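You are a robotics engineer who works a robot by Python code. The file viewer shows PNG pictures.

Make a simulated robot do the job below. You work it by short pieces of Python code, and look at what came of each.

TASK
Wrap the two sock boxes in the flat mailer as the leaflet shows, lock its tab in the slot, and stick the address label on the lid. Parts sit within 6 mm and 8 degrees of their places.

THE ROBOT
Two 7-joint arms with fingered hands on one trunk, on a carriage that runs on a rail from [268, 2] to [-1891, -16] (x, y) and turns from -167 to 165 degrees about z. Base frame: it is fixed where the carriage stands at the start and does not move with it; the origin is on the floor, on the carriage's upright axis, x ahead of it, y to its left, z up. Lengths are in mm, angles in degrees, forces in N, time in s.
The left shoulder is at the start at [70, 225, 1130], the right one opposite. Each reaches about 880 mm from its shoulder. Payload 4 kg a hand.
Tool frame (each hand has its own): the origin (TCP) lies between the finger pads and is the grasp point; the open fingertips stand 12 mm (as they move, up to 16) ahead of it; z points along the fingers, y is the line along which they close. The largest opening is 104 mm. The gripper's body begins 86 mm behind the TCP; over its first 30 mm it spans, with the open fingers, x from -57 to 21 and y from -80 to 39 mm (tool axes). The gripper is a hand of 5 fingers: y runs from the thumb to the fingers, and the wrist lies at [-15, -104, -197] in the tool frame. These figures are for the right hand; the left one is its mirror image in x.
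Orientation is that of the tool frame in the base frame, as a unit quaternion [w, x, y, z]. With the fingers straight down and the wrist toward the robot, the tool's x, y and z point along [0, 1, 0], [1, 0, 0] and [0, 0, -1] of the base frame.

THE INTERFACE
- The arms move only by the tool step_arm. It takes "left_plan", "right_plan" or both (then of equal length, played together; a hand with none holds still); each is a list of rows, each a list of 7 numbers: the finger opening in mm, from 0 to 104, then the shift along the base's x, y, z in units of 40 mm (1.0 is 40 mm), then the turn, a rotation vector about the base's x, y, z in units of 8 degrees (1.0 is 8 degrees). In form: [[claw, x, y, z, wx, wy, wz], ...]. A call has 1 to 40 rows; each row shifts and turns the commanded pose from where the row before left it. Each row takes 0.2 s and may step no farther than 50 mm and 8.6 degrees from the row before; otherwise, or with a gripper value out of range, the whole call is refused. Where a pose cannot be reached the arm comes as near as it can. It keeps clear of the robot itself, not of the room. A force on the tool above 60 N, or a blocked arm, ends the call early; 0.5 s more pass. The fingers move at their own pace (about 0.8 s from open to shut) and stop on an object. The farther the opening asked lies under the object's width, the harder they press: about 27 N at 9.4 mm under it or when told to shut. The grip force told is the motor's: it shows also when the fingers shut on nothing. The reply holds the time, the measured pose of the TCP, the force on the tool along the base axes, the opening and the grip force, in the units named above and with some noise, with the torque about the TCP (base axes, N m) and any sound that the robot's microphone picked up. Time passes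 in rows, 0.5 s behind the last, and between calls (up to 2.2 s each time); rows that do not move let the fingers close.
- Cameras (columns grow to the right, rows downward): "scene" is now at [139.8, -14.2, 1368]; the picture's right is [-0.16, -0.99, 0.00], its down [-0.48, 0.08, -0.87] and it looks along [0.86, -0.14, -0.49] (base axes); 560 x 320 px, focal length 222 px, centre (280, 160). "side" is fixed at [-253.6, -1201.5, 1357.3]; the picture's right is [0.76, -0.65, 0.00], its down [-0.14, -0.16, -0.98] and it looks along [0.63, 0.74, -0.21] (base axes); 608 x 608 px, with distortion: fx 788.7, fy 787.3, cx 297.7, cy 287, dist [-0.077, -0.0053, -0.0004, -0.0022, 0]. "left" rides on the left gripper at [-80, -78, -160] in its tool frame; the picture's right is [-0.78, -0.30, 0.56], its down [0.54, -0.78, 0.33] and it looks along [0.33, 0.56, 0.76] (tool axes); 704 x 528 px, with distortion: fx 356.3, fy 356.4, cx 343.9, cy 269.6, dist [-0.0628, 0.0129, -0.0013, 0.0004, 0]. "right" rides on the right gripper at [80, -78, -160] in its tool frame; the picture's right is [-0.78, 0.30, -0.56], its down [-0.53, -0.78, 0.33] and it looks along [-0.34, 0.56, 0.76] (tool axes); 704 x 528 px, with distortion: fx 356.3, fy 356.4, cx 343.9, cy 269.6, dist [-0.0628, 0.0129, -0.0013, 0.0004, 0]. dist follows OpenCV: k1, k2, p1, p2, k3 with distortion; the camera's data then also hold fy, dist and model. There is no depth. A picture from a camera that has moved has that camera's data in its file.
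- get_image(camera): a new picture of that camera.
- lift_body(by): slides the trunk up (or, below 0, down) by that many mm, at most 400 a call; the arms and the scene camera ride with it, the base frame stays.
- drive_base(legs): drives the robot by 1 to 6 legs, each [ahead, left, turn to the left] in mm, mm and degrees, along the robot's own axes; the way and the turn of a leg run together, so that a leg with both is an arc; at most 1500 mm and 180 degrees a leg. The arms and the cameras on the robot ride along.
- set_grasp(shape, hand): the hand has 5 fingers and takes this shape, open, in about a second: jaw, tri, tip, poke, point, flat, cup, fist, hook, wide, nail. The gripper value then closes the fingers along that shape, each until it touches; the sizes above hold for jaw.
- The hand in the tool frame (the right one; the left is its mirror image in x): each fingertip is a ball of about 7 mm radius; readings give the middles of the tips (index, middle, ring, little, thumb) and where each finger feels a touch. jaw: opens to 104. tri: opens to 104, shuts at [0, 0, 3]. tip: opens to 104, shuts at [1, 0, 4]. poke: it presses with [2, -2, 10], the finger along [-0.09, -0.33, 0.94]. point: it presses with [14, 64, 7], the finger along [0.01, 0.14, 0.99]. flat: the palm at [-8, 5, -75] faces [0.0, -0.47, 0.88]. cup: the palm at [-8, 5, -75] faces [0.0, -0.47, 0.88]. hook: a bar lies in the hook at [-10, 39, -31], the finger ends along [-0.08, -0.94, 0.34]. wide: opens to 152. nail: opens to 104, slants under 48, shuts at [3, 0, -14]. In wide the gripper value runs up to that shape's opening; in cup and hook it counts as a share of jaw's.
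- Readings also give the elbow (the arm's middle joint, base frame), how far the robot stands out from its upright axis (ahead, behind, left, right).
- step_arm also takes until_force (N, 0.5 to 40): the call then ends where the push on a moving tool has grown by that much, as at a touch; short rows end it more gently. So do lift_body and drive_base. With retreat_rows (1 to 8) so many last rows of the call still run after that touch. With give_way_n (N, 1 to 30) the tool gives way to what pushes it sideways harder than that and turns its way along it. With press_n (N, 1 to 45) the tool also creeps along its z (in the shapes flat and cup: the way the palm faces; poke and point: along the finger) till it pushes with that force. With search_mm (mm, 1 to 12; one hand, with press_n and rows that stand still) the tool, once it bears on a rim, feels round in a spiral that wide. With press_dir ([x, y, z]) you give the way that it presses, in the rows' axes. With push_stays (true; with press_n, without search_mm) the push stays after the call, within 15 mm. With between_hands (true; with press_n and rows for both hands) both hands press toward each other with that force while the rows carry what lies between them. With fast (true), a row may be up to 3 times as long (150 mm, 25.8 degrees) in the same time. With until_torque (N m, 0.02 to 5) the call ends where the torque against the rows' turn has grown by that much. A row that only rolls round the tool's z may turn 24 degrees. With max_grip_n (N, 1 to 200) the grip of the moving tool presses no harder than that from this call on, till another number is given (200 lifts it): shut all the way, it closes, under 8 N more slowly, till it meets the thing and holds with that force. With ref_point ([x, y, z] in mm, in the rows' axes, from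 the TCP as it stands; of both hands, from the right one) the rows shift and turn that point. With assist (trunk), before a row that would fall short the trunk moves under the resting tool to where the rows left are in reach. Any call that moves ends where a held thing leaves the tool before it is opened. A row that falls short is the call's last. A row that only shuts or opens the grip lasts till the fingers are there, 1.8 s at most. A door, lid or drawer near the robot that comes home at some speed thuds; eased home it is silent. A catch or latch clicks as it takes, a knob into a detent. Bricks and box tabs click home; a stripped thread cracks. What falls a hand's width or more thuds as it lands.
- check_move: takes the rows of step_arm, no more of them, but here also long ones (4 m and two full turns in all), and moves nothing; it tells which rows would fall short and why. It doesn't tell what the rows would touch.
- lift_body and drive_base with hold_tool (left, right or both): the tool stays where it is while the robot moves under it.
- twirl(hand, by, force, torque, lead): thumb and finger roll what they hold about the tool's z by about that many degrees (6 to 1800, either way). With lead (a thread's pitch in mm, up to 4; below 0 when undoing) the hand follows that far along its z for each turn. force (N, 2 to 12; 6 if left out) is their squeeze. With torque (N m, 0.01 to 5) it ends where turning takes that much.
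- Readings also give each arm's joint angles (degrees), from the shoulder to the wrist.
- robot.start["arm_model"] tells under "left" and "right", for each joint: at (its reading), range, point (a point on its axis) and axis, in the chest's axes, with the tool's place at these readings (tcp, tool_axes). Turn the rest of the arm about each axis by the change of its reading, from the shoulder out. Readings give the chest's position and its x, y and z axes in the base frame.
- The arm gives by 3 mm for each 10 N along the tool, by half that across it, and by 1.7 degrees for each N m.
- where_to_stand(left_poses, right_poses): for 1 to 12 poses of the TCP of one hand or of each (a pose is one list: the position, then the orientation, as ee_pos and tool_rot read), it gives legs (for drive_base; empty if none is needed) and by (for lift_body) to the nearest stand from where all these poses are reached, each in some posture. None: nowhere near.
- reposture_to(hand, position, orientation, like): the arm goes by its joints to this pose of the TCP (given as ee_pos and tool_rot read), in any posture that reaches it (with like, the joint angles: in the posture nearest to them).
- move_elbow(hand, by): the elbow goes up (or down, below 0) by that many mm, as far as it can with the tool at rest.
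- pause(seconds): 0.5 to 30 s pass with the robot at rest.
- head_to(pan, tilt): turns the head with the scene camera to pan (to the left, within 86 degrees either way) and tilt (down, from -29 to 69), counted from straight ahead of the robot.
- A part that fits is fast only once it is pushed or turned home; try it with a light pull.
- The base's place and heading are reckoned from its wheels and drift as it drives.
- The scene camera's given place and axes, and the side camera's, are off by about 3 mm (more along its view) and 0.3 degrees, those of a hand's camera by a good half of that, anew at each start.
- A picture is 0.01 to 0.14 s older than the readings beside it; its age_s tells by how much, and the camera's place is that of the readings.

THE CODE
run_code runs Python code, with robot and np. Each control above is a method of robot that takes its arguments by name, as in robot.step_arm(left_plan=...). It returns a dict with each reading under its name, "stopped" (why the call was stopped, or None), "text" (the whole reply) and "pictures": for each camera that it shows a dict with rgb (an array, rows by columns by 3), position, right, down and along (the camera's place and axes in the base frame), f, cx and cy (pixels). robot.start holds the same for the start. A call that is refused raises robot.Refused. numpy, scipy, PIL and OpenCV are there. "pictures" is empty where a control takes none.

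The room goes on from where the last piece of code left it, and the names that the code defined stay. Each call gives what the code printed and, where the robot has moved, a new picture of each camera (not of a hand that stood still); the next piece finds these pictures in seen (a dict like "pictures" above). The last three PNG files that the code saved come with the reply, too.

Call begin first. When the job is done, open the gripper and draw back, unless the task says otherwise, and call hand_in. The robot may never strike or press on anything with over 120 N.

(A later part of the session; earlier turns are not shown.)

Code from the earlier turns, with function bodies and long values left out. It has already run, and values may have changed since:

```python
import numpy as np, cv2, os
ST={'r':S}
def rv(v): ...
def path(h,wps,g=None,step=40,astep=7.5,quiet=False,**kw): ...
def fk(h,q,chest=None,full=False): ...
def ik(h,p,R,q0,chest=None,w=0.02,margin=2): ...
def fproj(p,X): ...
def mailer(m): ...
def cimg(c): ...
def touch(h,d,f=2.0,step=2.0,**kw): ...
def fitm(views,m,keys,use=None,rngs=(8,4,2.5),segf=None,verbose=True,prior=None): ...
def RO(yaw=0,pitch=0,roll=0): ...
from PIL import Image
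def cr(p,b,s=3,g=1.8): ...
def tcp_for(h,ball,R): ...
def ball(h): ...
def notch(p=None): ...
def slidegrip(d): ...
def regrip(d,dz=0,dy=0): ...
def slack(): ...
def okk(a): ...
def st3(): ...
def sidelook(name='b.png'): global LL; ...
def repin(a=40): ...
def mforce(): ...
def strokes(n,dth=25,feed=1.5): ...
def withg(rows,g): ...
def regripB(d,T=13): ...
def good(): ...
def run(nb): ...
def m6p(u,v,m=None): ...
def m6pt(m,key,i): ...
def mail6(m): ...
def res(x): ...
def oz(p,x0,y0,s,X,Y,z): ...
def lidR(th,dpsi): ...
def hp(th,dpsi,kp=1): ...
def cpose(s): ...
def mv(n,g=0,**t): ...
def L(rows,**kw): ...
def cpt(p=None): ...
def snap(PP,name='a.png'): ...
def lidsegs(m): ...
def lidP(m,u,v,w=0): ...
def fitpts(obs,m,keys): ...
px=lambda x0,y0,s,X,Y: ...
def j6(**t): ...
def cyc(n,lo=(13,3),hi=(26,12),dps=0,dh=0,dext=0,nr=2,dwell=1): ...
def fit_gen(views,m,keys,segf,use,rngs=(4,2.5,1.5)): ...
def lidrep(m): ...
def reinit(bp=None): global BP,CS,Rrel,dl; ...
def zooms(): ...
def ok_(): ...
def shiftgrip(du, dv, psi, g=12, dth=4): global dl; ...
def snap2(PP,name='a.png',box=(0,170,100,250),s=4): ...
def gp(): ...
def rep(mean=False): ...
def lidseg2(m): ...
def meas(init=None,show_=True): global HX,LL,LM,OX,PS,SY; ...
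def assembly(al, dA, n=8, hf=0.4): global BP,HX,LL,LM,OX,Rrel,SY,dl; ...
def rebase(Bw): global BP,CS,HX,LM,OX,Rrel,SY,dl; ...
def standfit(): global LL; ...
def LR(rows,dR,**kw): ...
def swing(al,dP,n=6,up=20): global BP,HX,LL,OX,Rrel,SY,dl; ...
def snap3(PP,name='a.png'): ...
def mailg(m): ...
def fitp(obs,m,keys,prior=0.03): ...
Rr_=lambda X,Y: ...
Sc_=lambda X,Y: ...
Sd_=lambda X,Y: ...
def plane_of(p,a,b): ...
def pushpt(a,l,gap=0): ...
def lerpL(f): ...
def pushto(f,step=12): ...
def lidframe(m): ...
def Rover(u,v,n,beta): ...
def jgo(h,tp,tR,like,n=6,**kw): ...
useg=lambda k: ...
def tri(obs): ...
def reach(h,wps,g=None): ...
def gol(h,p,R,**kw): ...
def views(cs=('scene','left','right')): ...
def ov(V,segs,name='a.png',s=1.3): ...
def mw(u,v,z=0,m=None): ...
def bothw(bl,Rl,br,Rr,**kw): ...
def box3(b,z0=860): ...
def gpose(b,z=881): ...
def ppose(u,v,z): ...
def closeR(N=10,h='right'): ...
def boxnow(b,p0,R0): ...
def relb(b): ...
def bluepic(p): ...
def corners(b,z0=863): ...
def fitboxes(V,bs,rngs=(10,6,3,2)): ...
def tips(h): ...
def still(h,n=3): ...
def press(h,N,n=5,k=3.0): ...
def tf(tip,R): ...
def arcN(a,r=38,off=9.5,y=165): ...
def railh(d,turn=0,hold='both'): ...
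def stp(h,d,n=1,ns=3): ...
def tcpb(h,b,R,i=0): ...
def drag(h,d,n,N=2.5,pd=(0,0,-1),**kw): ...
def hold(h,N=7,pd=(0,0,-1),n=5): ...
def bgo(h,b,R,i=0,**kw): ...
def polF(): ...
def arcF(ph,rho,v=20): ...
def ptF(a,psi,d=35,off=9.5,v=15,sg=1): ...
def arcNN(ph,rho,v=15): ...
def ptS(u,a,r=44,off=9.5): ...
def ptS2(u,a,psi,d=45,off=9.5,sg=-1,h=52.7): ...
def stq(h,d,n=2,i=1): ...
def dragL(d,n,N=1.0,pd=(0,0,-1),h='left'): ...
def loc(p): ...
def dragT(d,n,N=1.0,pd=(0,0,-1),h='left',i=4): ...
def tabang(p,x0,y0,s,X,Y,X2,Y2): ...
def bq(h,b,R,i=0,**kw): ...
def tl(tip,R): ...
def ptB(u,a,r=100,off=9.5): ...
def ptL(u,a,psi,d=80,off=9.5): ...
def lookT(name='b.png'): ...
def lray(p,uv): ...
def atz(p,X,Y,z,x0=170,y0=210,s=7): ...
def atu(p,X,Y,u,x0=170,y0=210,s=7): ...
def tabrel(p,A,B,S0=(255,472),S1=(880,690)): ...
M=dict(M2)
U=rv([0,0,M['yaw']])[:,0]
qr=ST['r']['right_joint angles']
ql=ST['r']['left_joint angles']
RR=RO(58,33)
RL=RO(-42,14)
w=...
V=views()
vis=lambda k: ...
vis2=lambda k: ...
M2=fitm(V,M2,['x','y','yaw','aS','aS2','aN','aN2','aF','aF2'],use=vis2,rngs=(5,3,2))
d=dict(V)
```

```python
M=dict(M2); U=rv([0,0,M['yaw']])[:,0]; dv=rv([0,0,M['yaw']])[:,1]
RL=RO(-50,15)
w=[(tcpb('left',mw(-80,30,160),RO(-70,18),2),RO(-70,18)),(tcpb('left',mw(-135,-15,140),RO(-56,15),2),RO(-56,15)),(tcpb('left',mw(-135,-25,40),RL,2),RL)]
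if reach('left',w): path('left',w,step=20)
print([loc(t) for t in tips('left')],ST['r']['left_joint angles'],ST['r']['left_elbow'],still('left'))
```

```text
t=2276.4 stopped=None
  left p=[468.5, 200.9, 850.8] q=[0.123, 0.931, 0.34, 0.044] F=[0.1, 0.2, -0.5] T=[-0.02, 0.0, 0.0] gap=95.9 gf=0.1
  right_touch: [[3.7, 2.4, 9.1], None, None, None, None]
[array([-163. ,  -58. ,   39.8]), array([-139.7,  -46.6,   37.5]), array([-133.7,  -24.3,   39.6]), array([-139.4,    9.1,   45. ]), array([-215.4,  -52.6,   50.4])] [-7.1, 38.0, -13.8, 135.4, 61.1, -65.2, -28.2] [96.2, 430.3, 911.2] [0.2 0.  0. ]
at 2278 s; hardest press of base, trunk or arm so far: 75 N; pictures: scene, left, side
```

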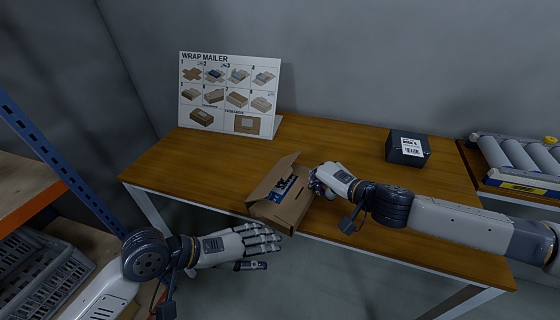

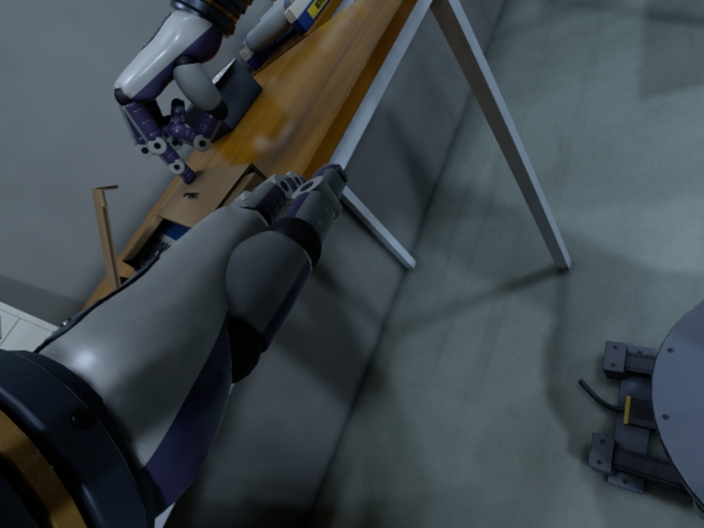

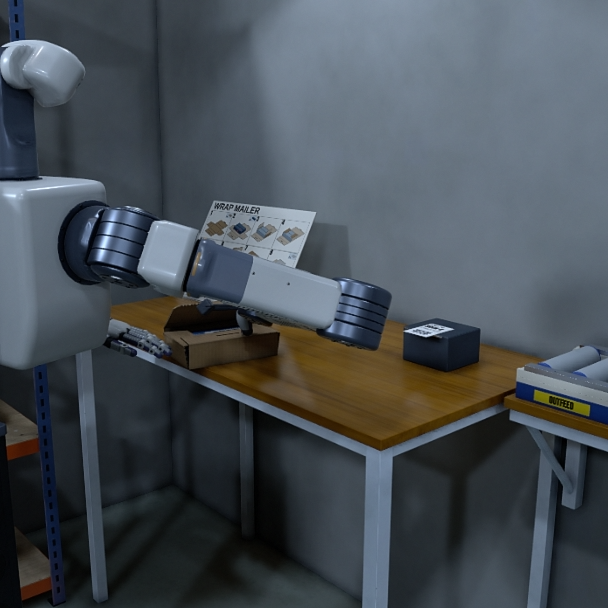

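```python
pl=cimg('left'); Image.fromarray(cr(pl,(70,150,280,310),5,1.8)).save('c.png')
P0=cimg('right')
def boxshift(p,P0=P0):
    b=(222,215,300,262)
    A=cv2.cvtColor(P0['rgb'][b[1]:b[3],b[0]:b[2]],cv2.COLOR_RGB2GRAY).astype('f4');B=cv2.cvtColor(p['rgb'][b[1]:b[3],b[0]:b[2]],cv2.COLOR_RGB2GRAY).astype('f4')
    return np.round(cv2.phaseCorrelate(A,B)[0],2)
ims=[]
F=stq('left',U*12,n=3,i=2)
for k in range(6):
    F=stq('left',U*2.5,i=2); p=cimg('right'); print('Fu',round(F@U,2),boxshift(p))
    if k in(1,3,5): ims.append(cr(p,(0,110,330,400),2,1.8))
    if -F@U>7: break
Image.fromarray(np.hstack(ims)).save('a.png')
```

```text
[ 0.2 -0.2  0.1] [-122.1  -24.2   39.5] [None, [10.6, 102.6, -12.1], None, None, None]
   [-0.1  0.3  0.2] [-121.3  -23.9   39.1] [None, [10.6, 102.6, -12.1], None, None, None]
Fu -0.13 [1.5 0. ]
   [-2.1  0.5  0.3] [-120.9  -25.8   38.2] [None, None, [37.4, 104.7, -23.1], None, None]
Fu -2.13 [ 1.1 -0.1]
   [-3.3 -0.  -0.2] [-117.2  -24.6   39.4] [None, None, [38.0, 105.3, -23.0], None, None]
Fu -3.2 [ 1.8 -0.3]
   [-4.2  1.  -0.6] [-115.6  -24.9   37.8] [None, None, [37.2, 104.6, -24.3], None, None]
Fu -4.34 [ 1.9 -0.4]
   [-5.7  2.  -1.3] [-112.6  -24.4   40.5] [None, None, [37.6, 106.4, -25.1], None, None]
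Fu -5.95 [ 0.3 -0.4]
   [-6.   1.8  0.2] [-110.2  -23.4   38.7] [None, None, [36.6, 105.5, -23.9], None, None]
Fu -6.24 [0.5 0. ]
at 2291 s; hardest press of base, trunk or arm so far: 75 N; pictures: scene, left, side, c.png, a.png
```

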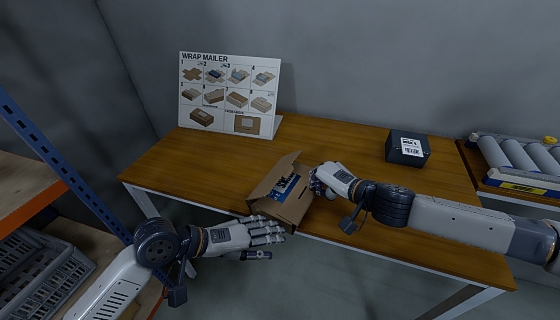

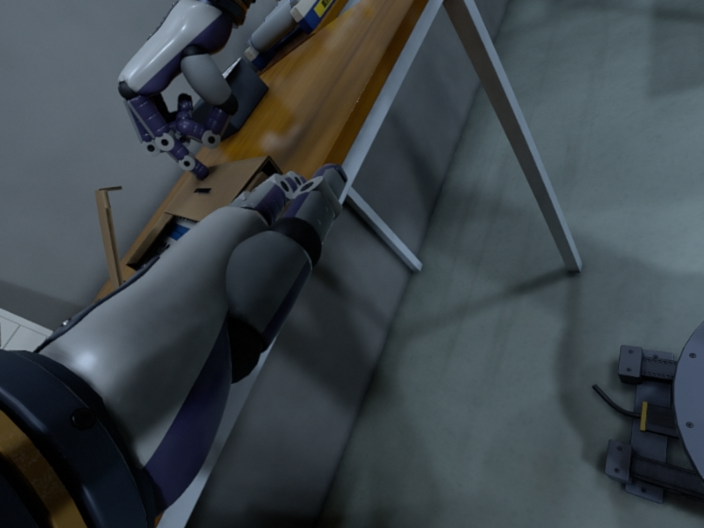

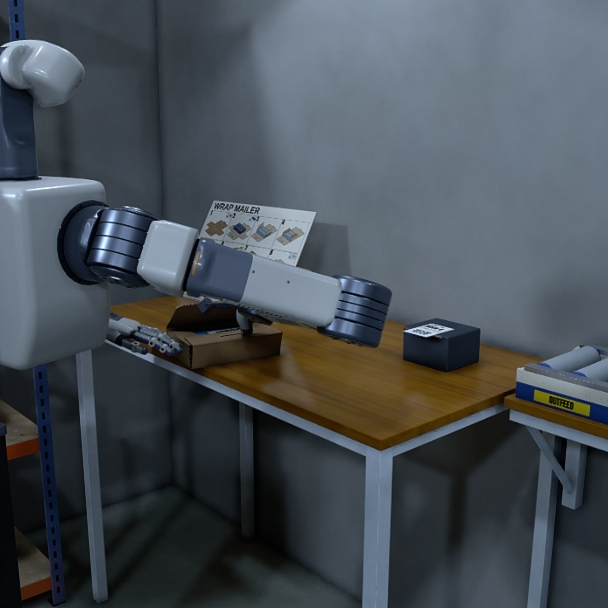

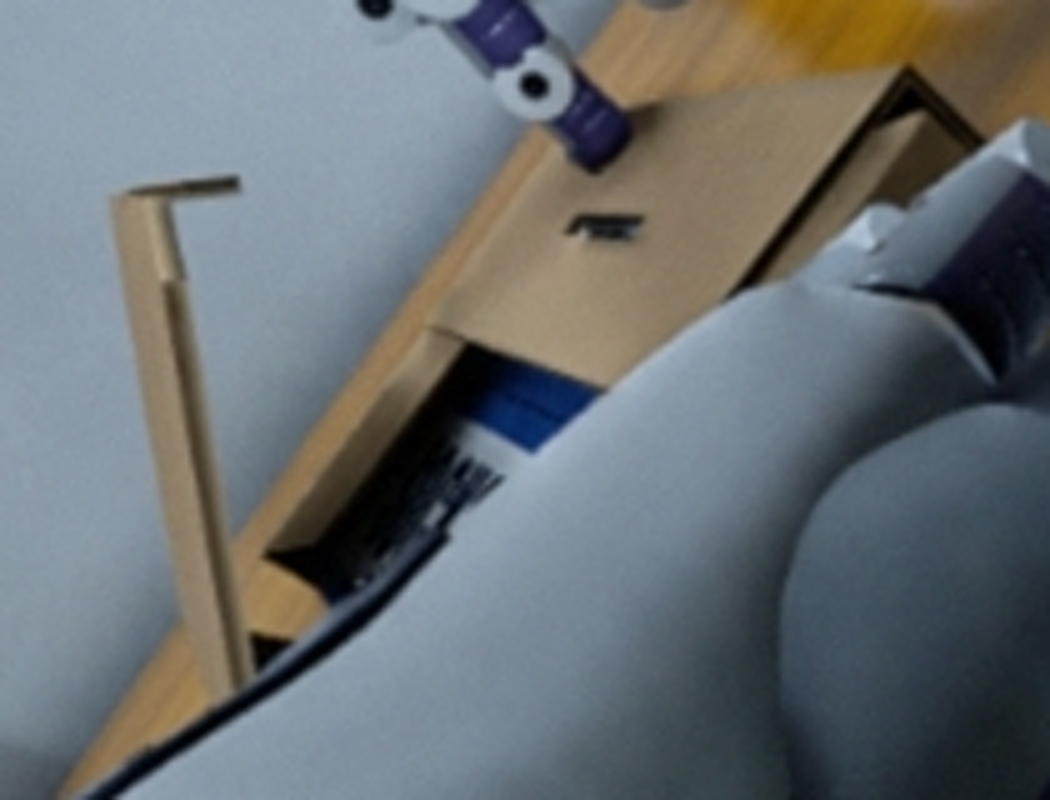

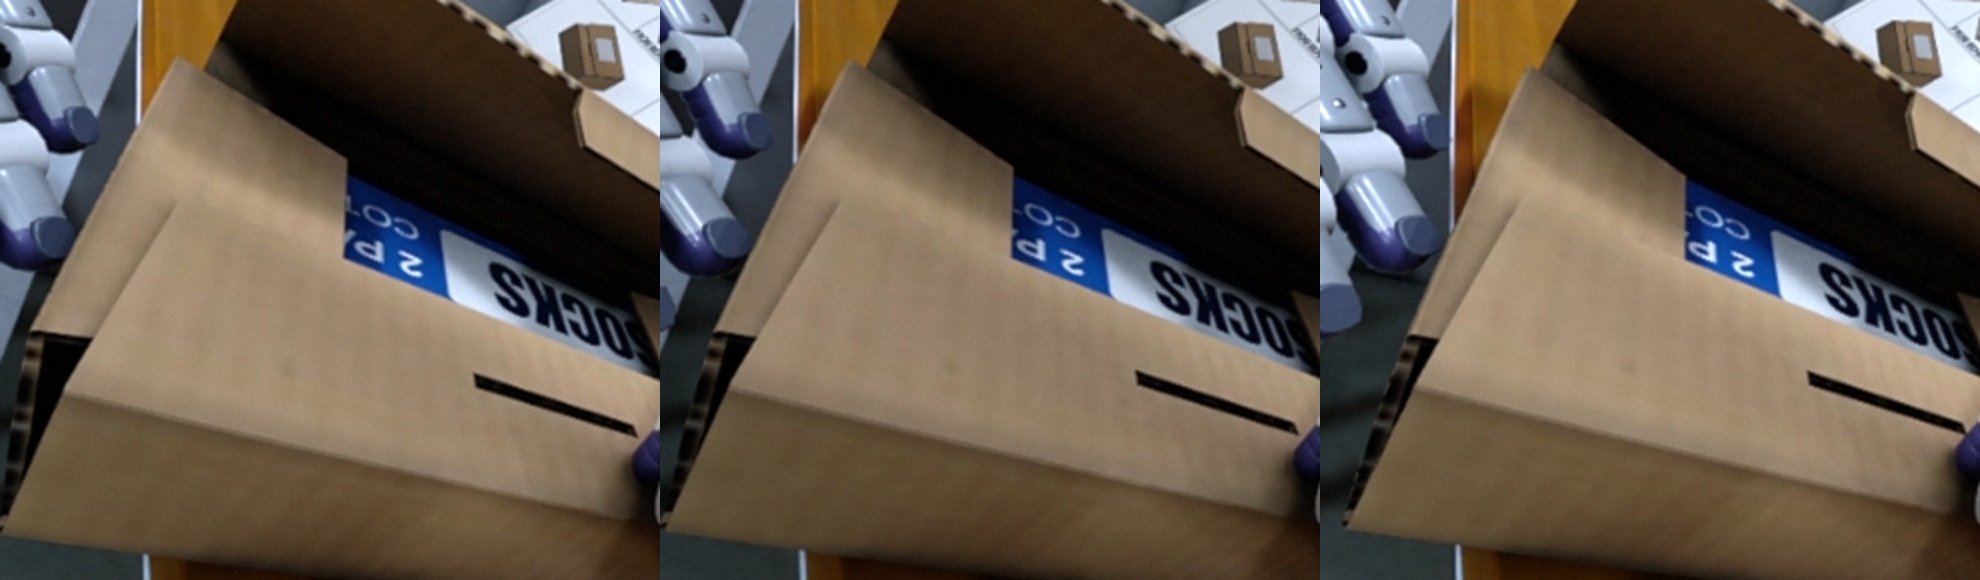

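```python
V=views()
vis2=lambda k: k in('Swn','Sc0','Sc1','Se','Sdn','slota','slotb','Nc1','Ne','Ndl','Fe','Fdl','Bdn','Ben','Bef','Nwr')
M2=fitm(V,{**M,'aN':84,'aN2':95},['x','y','yaw','aS','aS2','aN','aN2','aF','aF2','aB2'],use=vis2,rngs=(10,6,3,2))
ov(V,[v for k,v in mailer(M2).items() if vis2(k)])
print(still('right'),loc(ball('right')),ST['r'].get('right_still pressing with'))
```

```text
{'x': 689.1, 'y': 152.0, 'yaw': -11.5, 'aS': 79.2, 'aS2': 97.8, 'aN': 80.5, 'aN2': 83.4, 'aF': 83.4, 'aF2': 95.8, 'aB2': 65.8} n 468 med 0.44
[ 1.  -1.6 10.9] [ 22.5 -59.4  59.9] 11
at 2292 s; hardest press of base, trunk or arm so far: 75 N; pictures: scene, side, a.png
```

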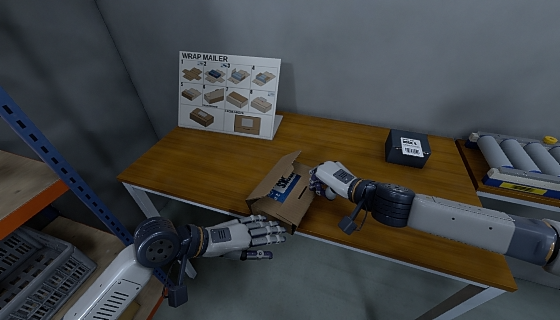

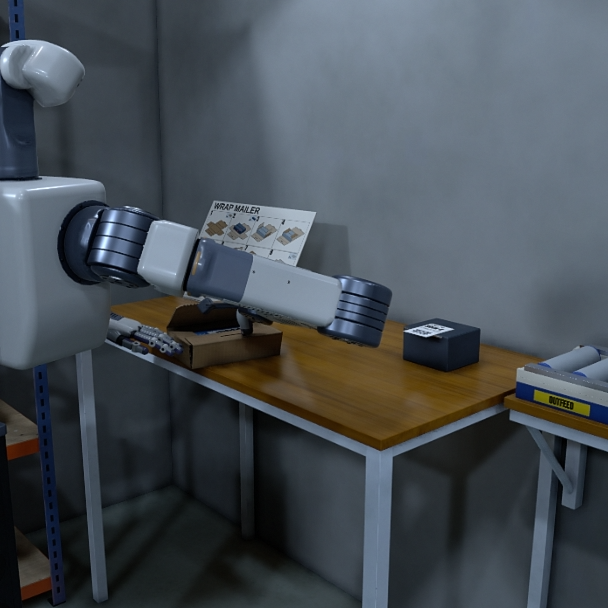

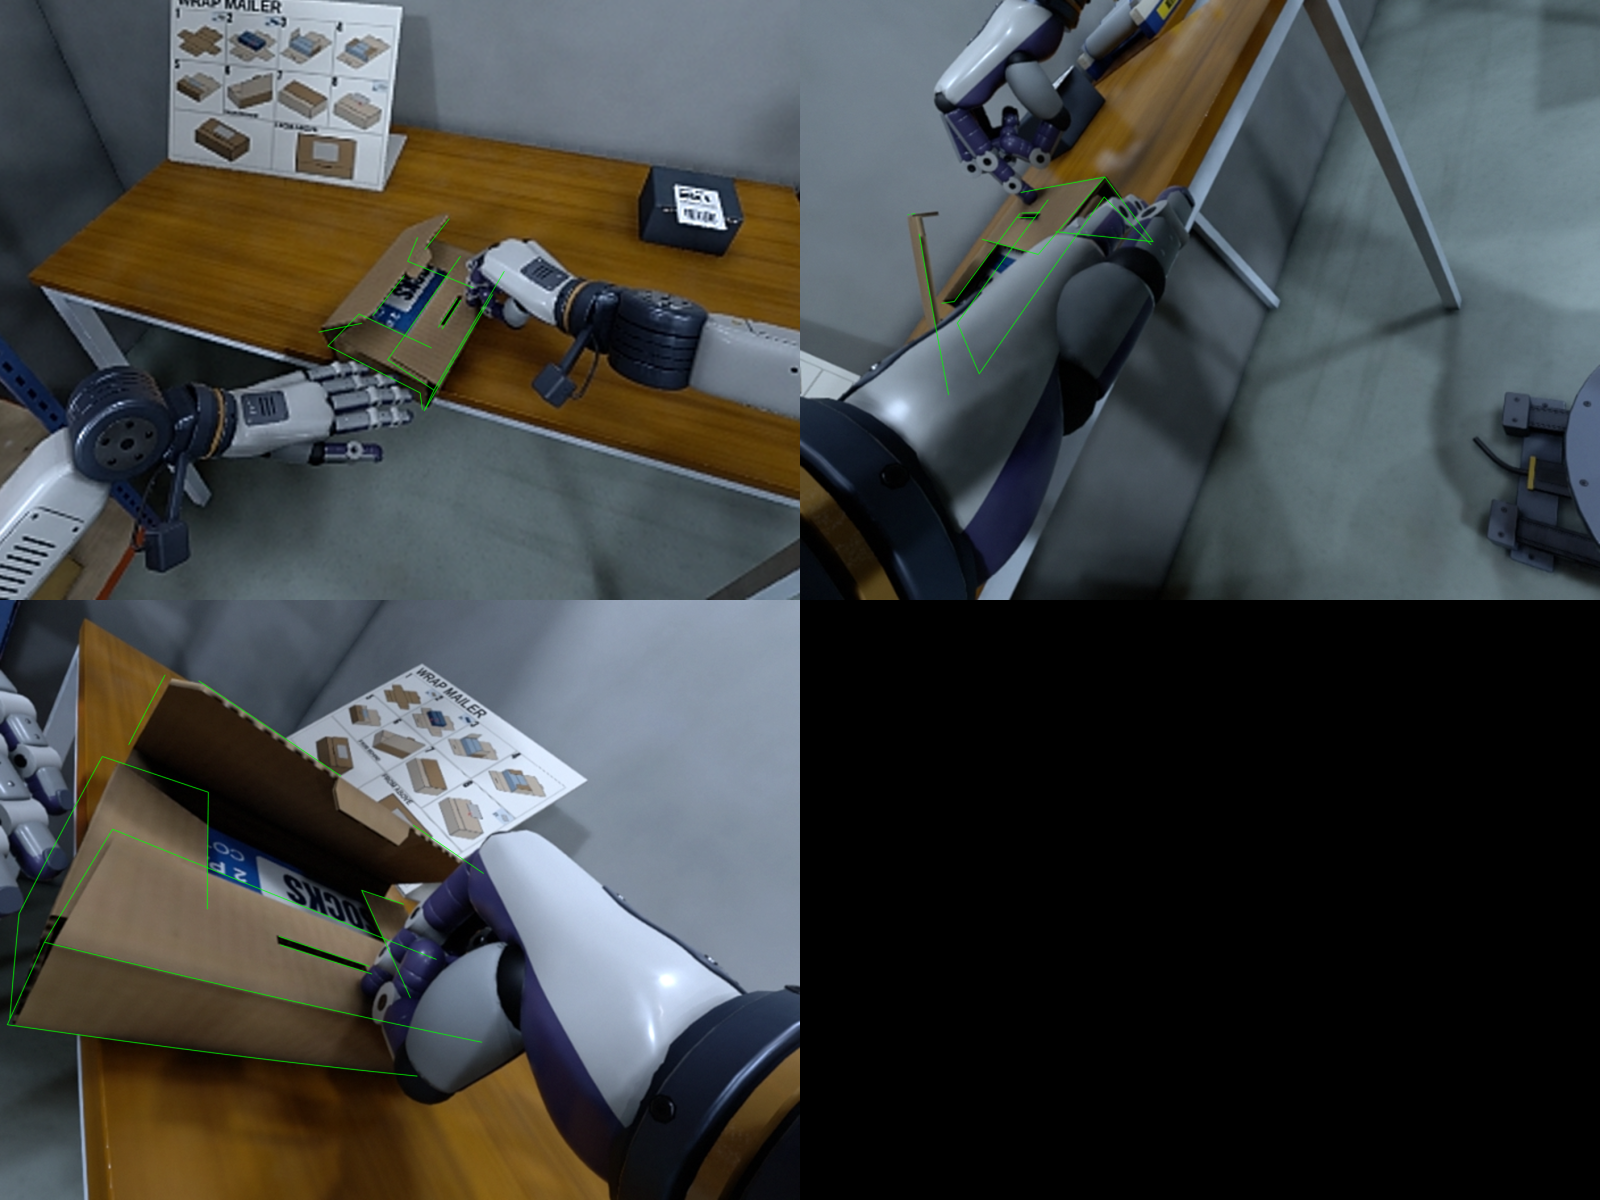

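```python
F=stq('left',-U*3,i=2)
F=stq('right',dv*5+np.array([0,0,0.5]),n=3,i=0)
F=stq('right',dv*4+np.array([0,0,0.3]),n=3,i=0)
V=views()
visS=lambda k: k in('Swn','Sc0','Sc1','slota','slotb','Bdn','Ben','Bef','Bc1')
M2=fitm(V,{**M2,'aS':88,'aS2':92,'aN':86,'aN2':94},['x','y','yaw','aS','aS2','aB2'],use=visS,rngs=(10,6,3,2))
visN=lambda k: k in('Nc1','Ne','Ndl','Nwr')
M2=fitm(V,M2,['aN','aN2'],use=visN,rngs=(5,3,2))
ov(V,[v for k,v in mailer(M2).items() if visS(k) or visN(k)])
```

```text
[-1.1  0.4  0. ] [-111.5  -24.9   40.5] [None, None, [39.3, 108.2, -30.9], None, None]
   [-1.9 -1.9 11. ] [ 20.2 -58.7  60.7] [[6.4, -6.1, 8.5], None, None, None, None]
   [-3.5 -2.3 10.1] [ 20.7 -51.8  61.9] [[6.0, -4.5, 8.5], None, None, None, None]
{'x': 692.7, 'y': 152.6, 'yaw': -11.5, 'aS': 84.9, 'aS2': 92.3, 'aB2': 65.8} n 348 med 0.48
{'aN': 85.0, 'aN2': 94.9} n 68 med 0.25
at 2297 s; hardest press of base, trunk or arm so far: 75 N; pictures: scene, right, side, a.png
```

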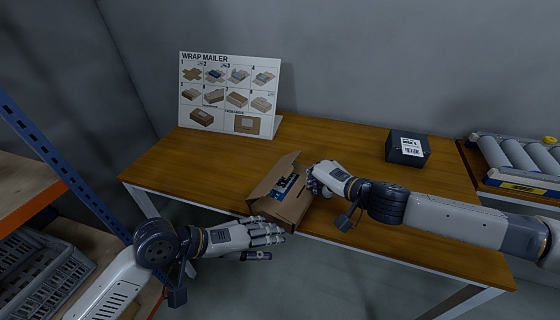

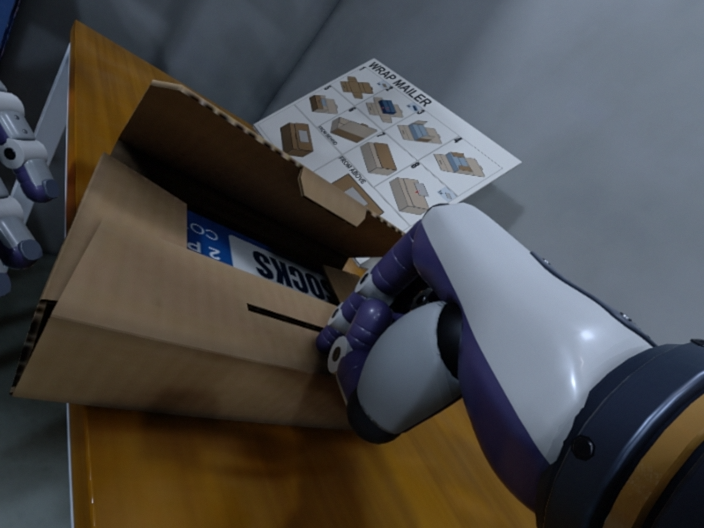

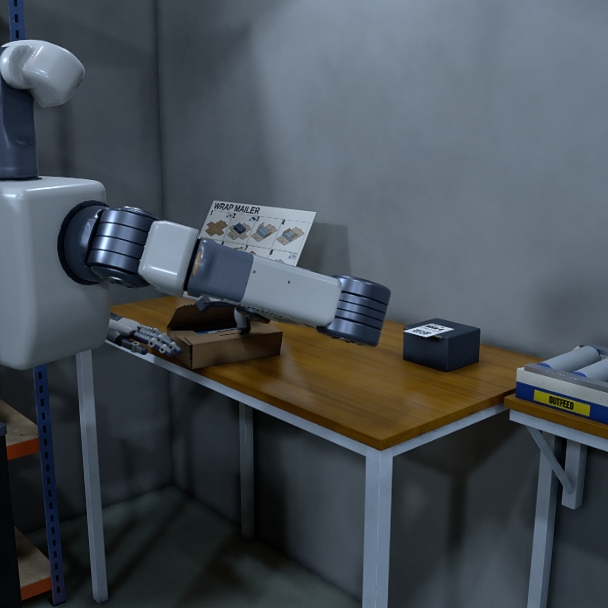

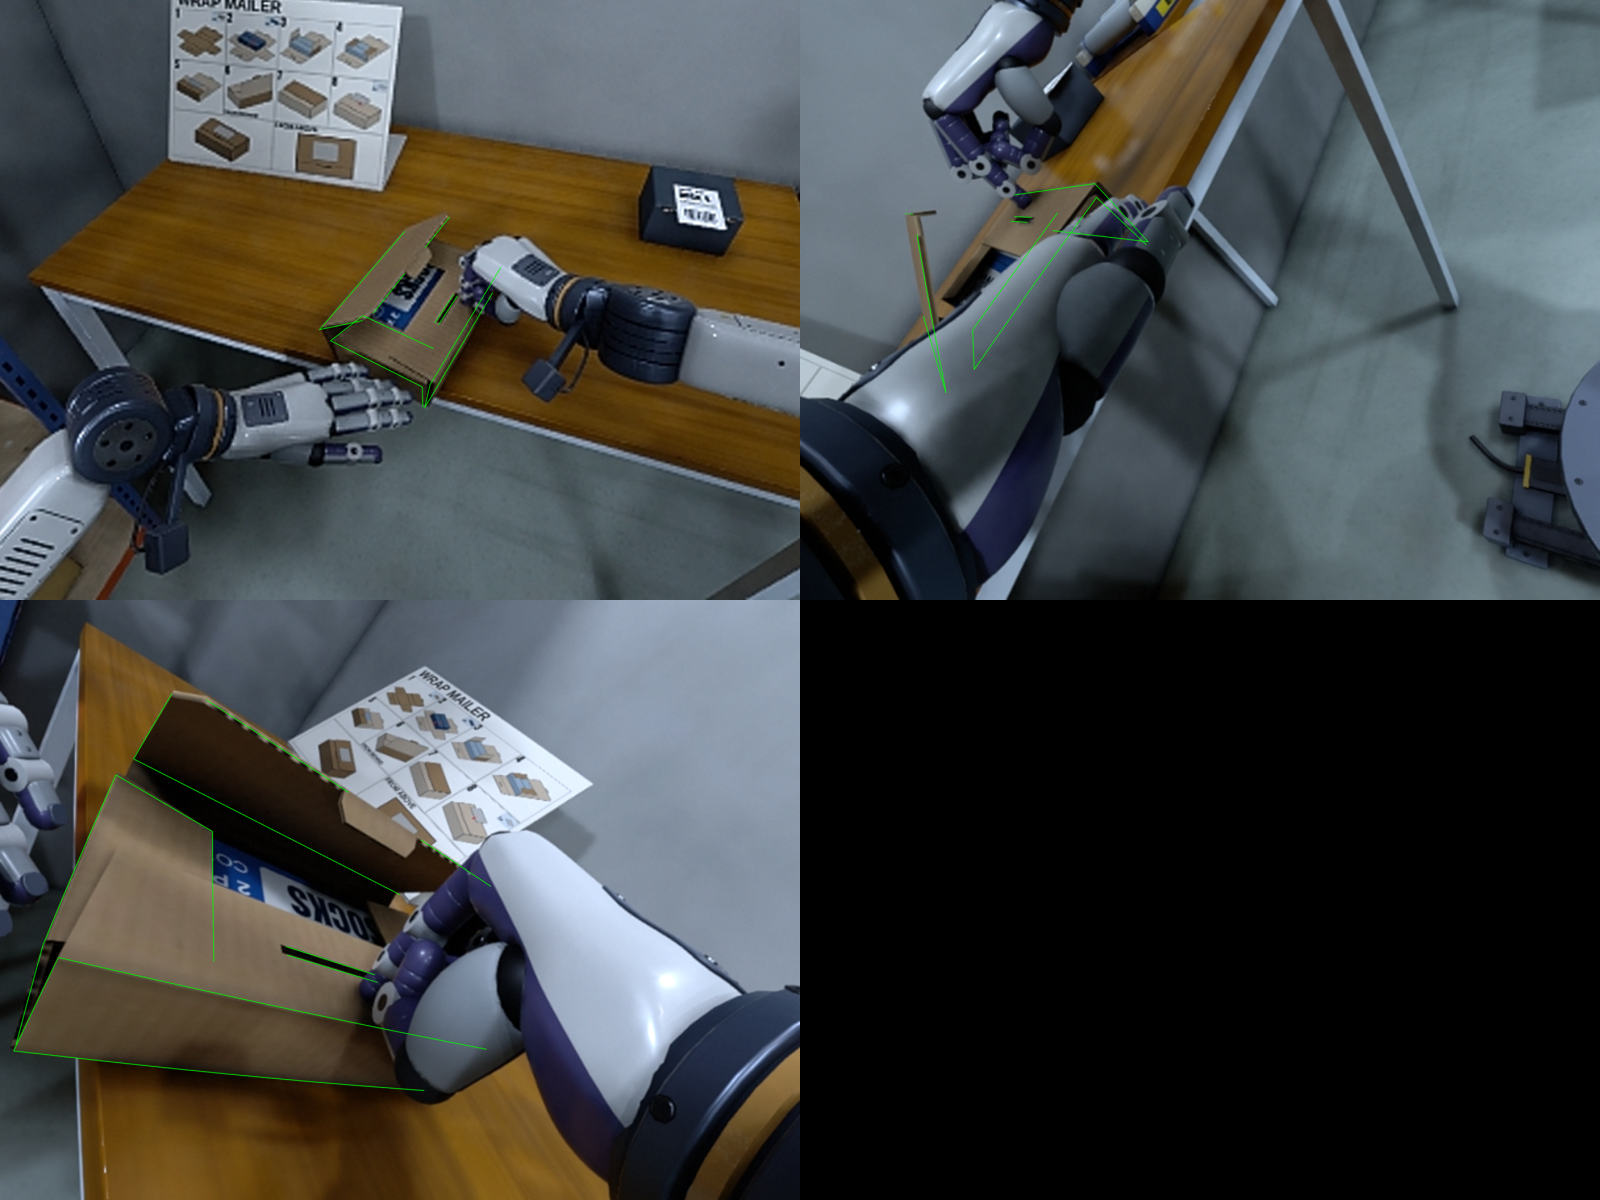

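```python
M=dict(M2); U=rv([0,0,M['yaw']])[:,0]; dv=rv([0,0,M['yaw']])[:,1]
F=stq('left',-U*25,n=3,i=2)
print(ST['r']['right_fingertips'][0],loc(ball('right')))
def fitS(a0,a2,show_=True,name='a.png'):
    global M2,V
    V=views()
    M2=fitm(V,{**M2,'aS':a0,'aS2':a2},['x','y','yaw','aS','aS2'],use=lambda k:k in('Swn','Sc1','slota','slotb','Se','Sdn','Bdn','Ben','Bef','Bc1'),rngs=(8,5,3,2))
    if show_: ov(V,[v for k,v in mailer(M2).items() if k in('Swn','Sc1','slota','slotb','Se','Sdn','Bdn','Ben','Bef','Bc1')],name)
for k in range(3):
    F=stq('right',-dv*4+np.array([0,0,-1.2]),n=3,i=0); print(ST['r']['right_fingertips'][0])
fitS(76,101)
```

```text
[-0.3  0.3  0.2] [-144.9  -25.    33.2] [None, None, [39.3, 108.2, -30.9], None, None]
[2.8, -6.4, 0.3] [ 16.3 -53.1  61.9]
   [-2.  -0.3  9.7] [ 19.1 -52.   60.6] [[5.2, -0.5, 8.5], None, None, None, None]
[3.0, -1.9, 2.4]
   [ 1.7  2.2 11.8] [ 17.  -58.7  60.6] [[5.2, -2.0, 8.8], None, None, None, None]
[2.3, -4.2, 1.0]
   [ 2.   4.9 12.7] [ 19.  -60.   58.2] [[4.4, -0.6, 8.7], None, None, None, None]
[2.4, -3.4, 1.9]
{'x': 695.3, 'y': 152.4, 'yaw': -11.5, 'aS': 77.0, 'aS2': 102.1} n 390 med 0.36
at 2306 s; hardest press of base, trunk or arm so far: 75 N; pictures: scene, right, left, side, a.png
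```

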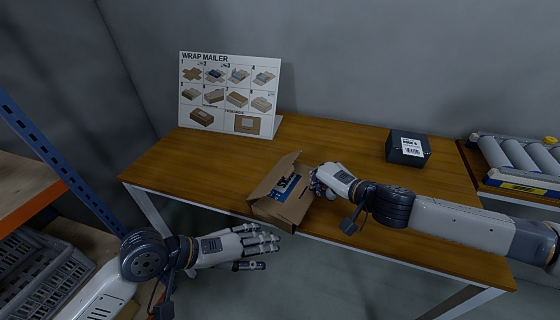

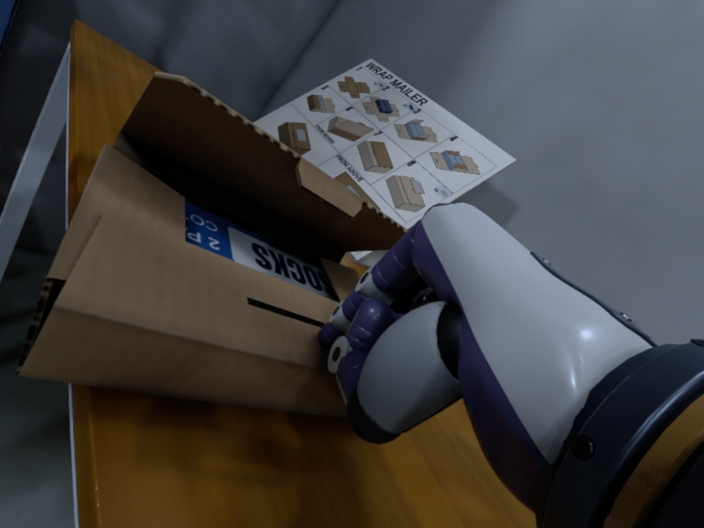

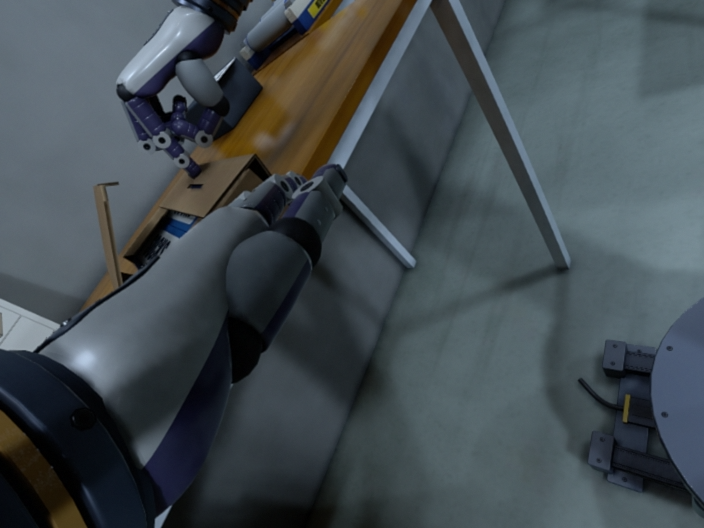

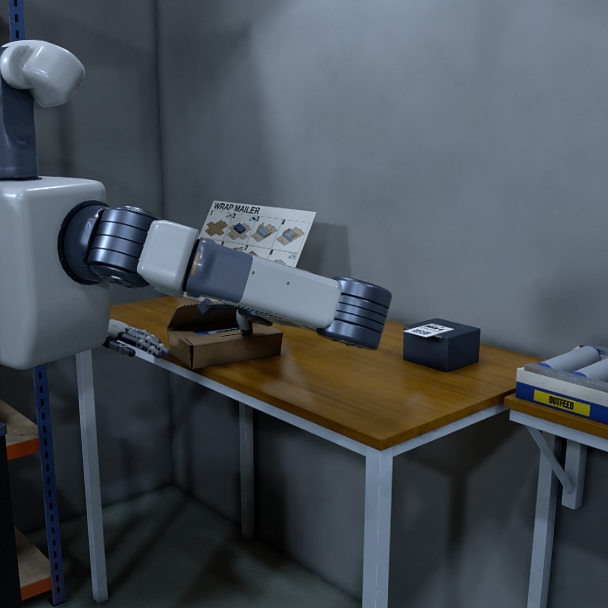

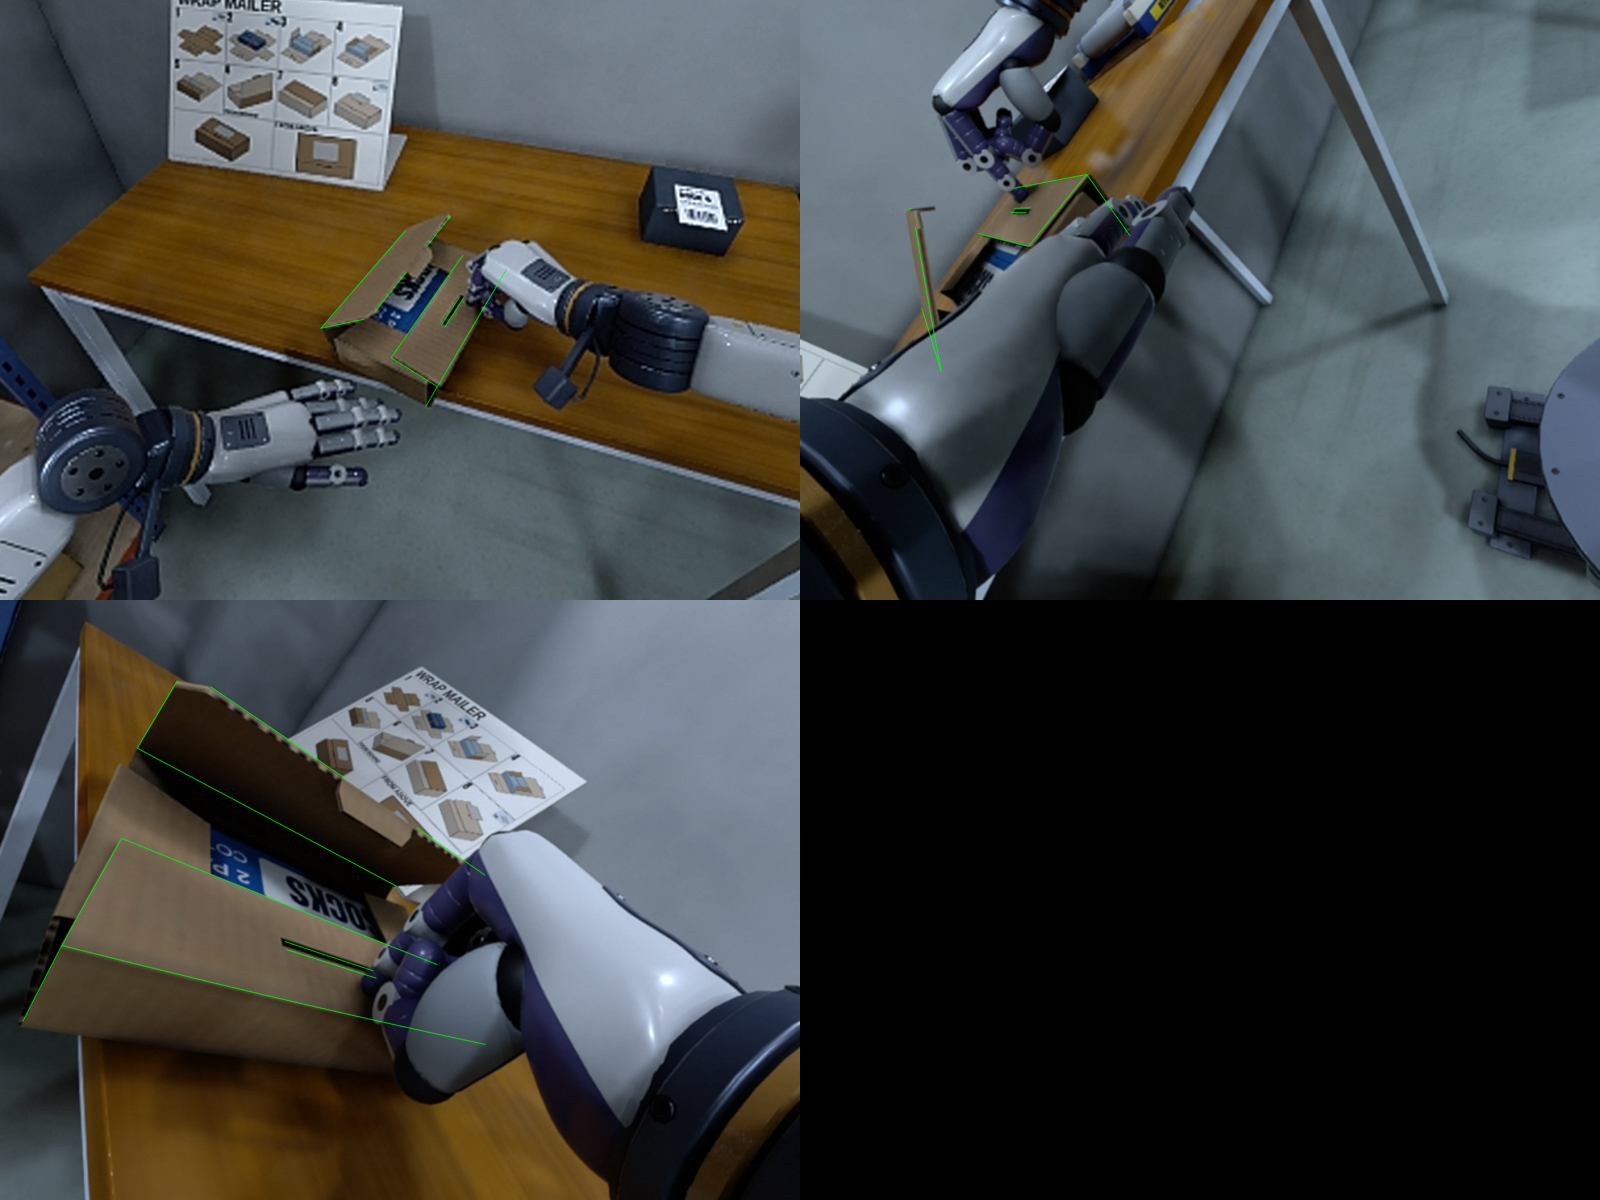

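```python
dz=0.6
for k in range(4):
    F=stq('right',-dv*4+np.array([0,0,dz]),n=3,i=0); dz=float(np.clip((F[2]-11)/3-0.6,-2.5,1))
fitS(62,110)
```

```text
[ 0.5  3.2 12.5] [ 18.3 -64.5  59.6] [[5.8, -1.2, 10.2], None, None, None, None]
   [ 1.   2.2 13.1] [ 17.3 -68.6  58.7] [[4.5, -0.1, 10.2], None, None, None, None]
   [ 1.3  0.8 12.4] [ 17.9 -75.3  57.7] [[6.0, -2.9, 9.3], None, None, None, None]
   [ 0.5 -0.1 11.1] [ 16.7 -79.4  59.4] [[6.5, -3.0, 9.3], None, None, None, None]
{'x': 694.8, 'y': 150.6, 'yaw': -11.6, 'aS': 60.7, 'aS2': 107.6} n 412 med 0.29
at 2314 s; hardest press of base, trunk or arm so far: 75 N; pictures: scene, right, side, a.png
```

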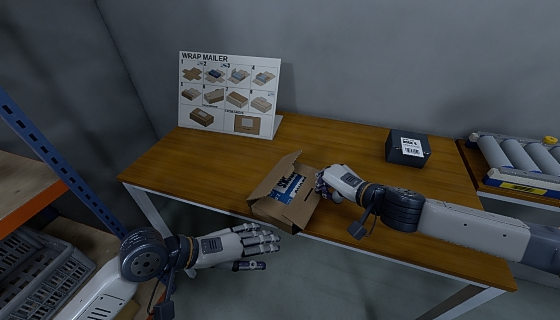

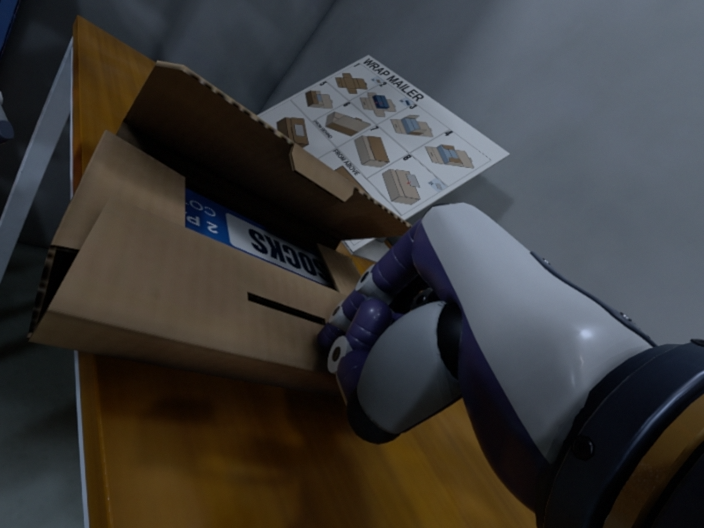

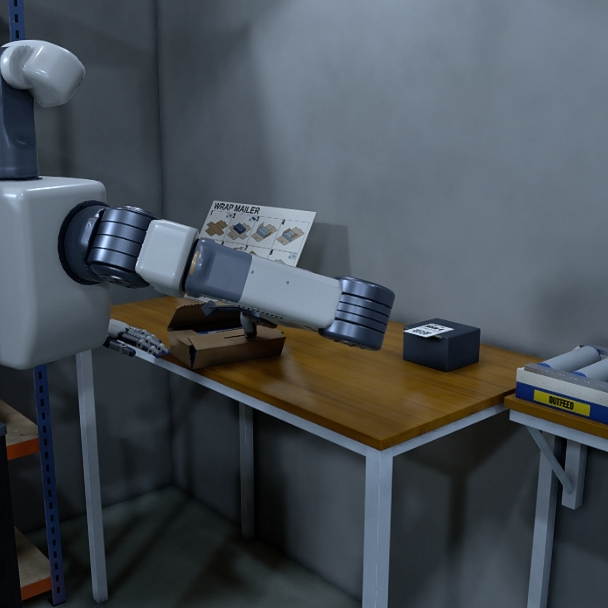

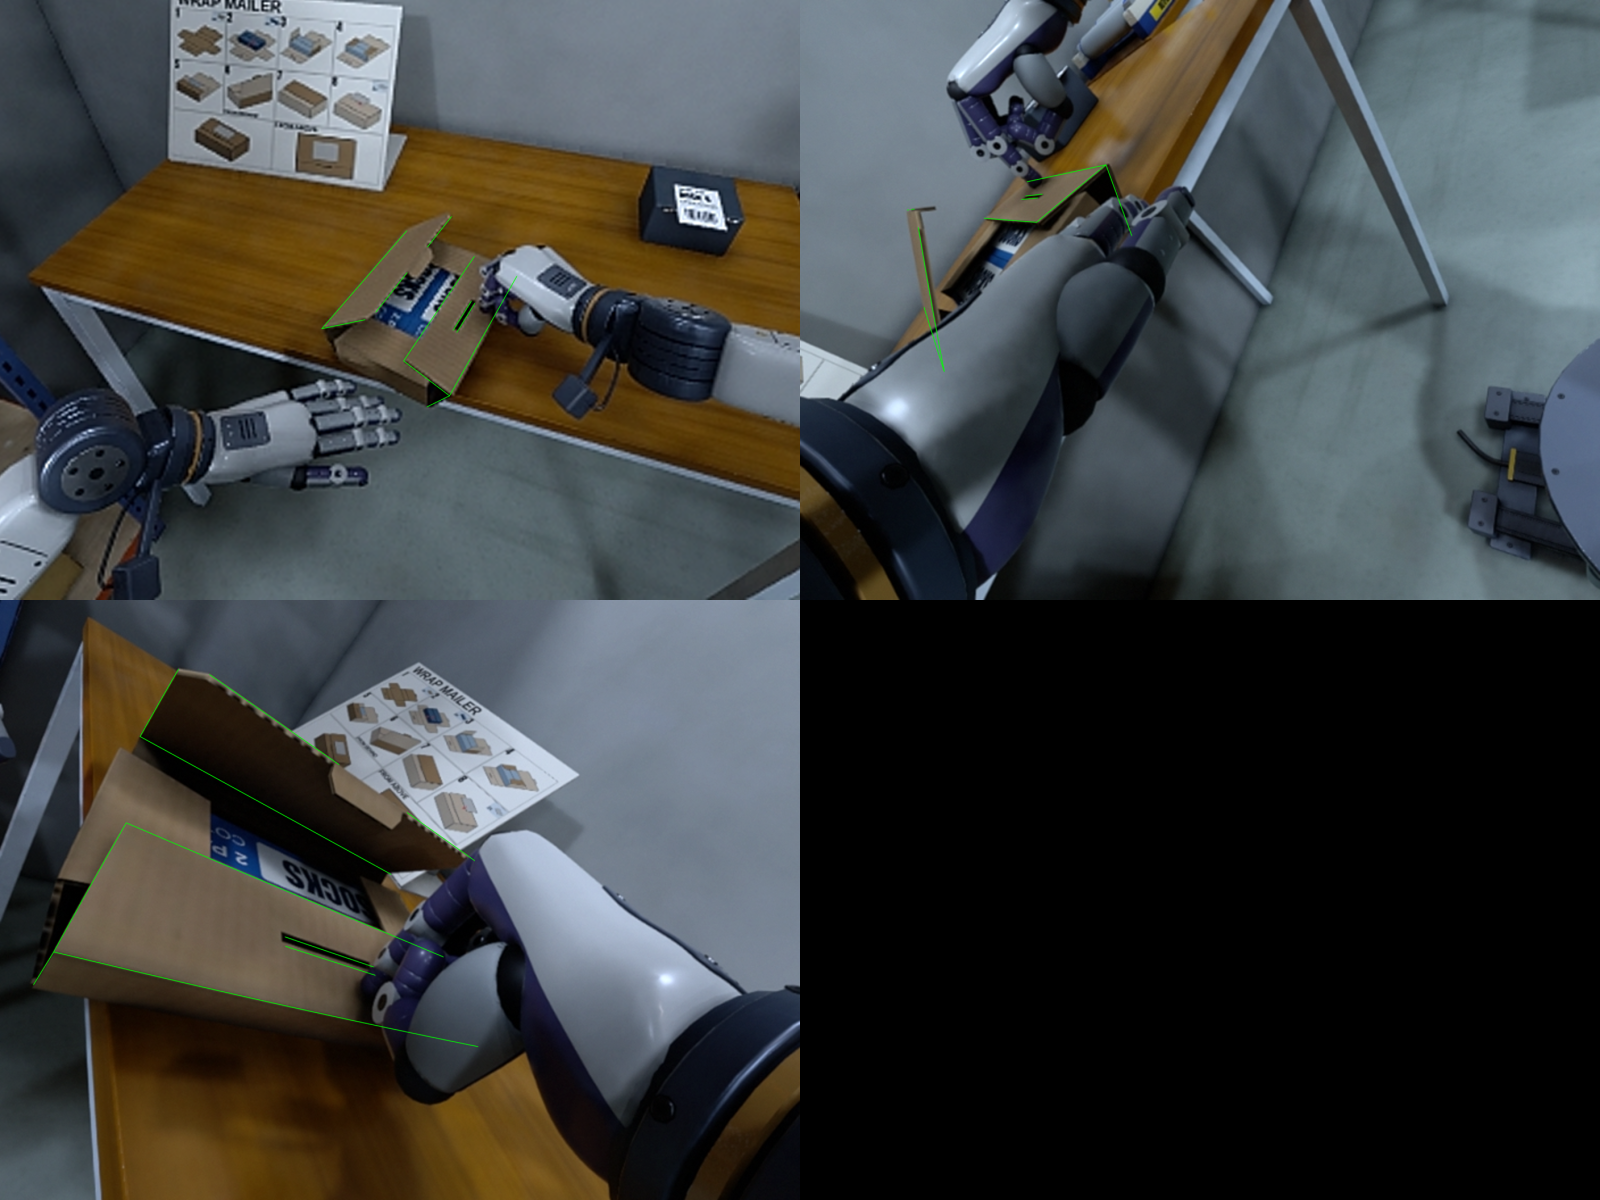

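```python
M=dict(M2); U=rv([0,0,M['yaw']])[:,0]; dv=rv([0,0,M['yaw']])[:,1]
d=dict(V)
segs=[(mw(-60,v,40),mw(60,v,40)) for v in (57.8,0)]
Image.fromarray(cr(d['right'],(170,170,350,300),7,2.5)).save('a.png')
Image.fromarray(cr(d['scene'],(255,160,325,215),16,2.0)).save('b.png')
Image.fromarray(cr(d['left'],(110,150,290,300),6,2.0)).save('c.png')
for c,b,s in(('right',(170,170),7),('scene',(255,160),16),('left',(110,150),6)):
    for v in(57.8,0): print(c,v,((fproj(d[c],np.array([mw(-40,v,40),mw(0,v,40),mw(40,v,40)]))-b+0.5)*s).round(0).tolist())
```

```text
right 57.8 [[220.0, 197.0], [553.0, 360.0], [837.0, 498.0]]
right 0 [[242.0, 518.0], [633.0, 678.0], [954.0, 809.0]]
scene 57.8 [[165.0, 513.0], [281.0, 371.0], [388.0, 240.0]]
scene 0 [[442.0, 641.0], [551.0, 489.0], [651.0, 349.0]]
left 57.8 [[253.0, 839.0], [213.0, 780.0], [181.0, 731.0]]
left 0 [[487.0, 513.0], [428.0, 486.0], [378.0, 463.0]]
at 2314 s; hardest press of base, trunk or arm so far: 75 N; pictures: a.png, b.png, c.png
```

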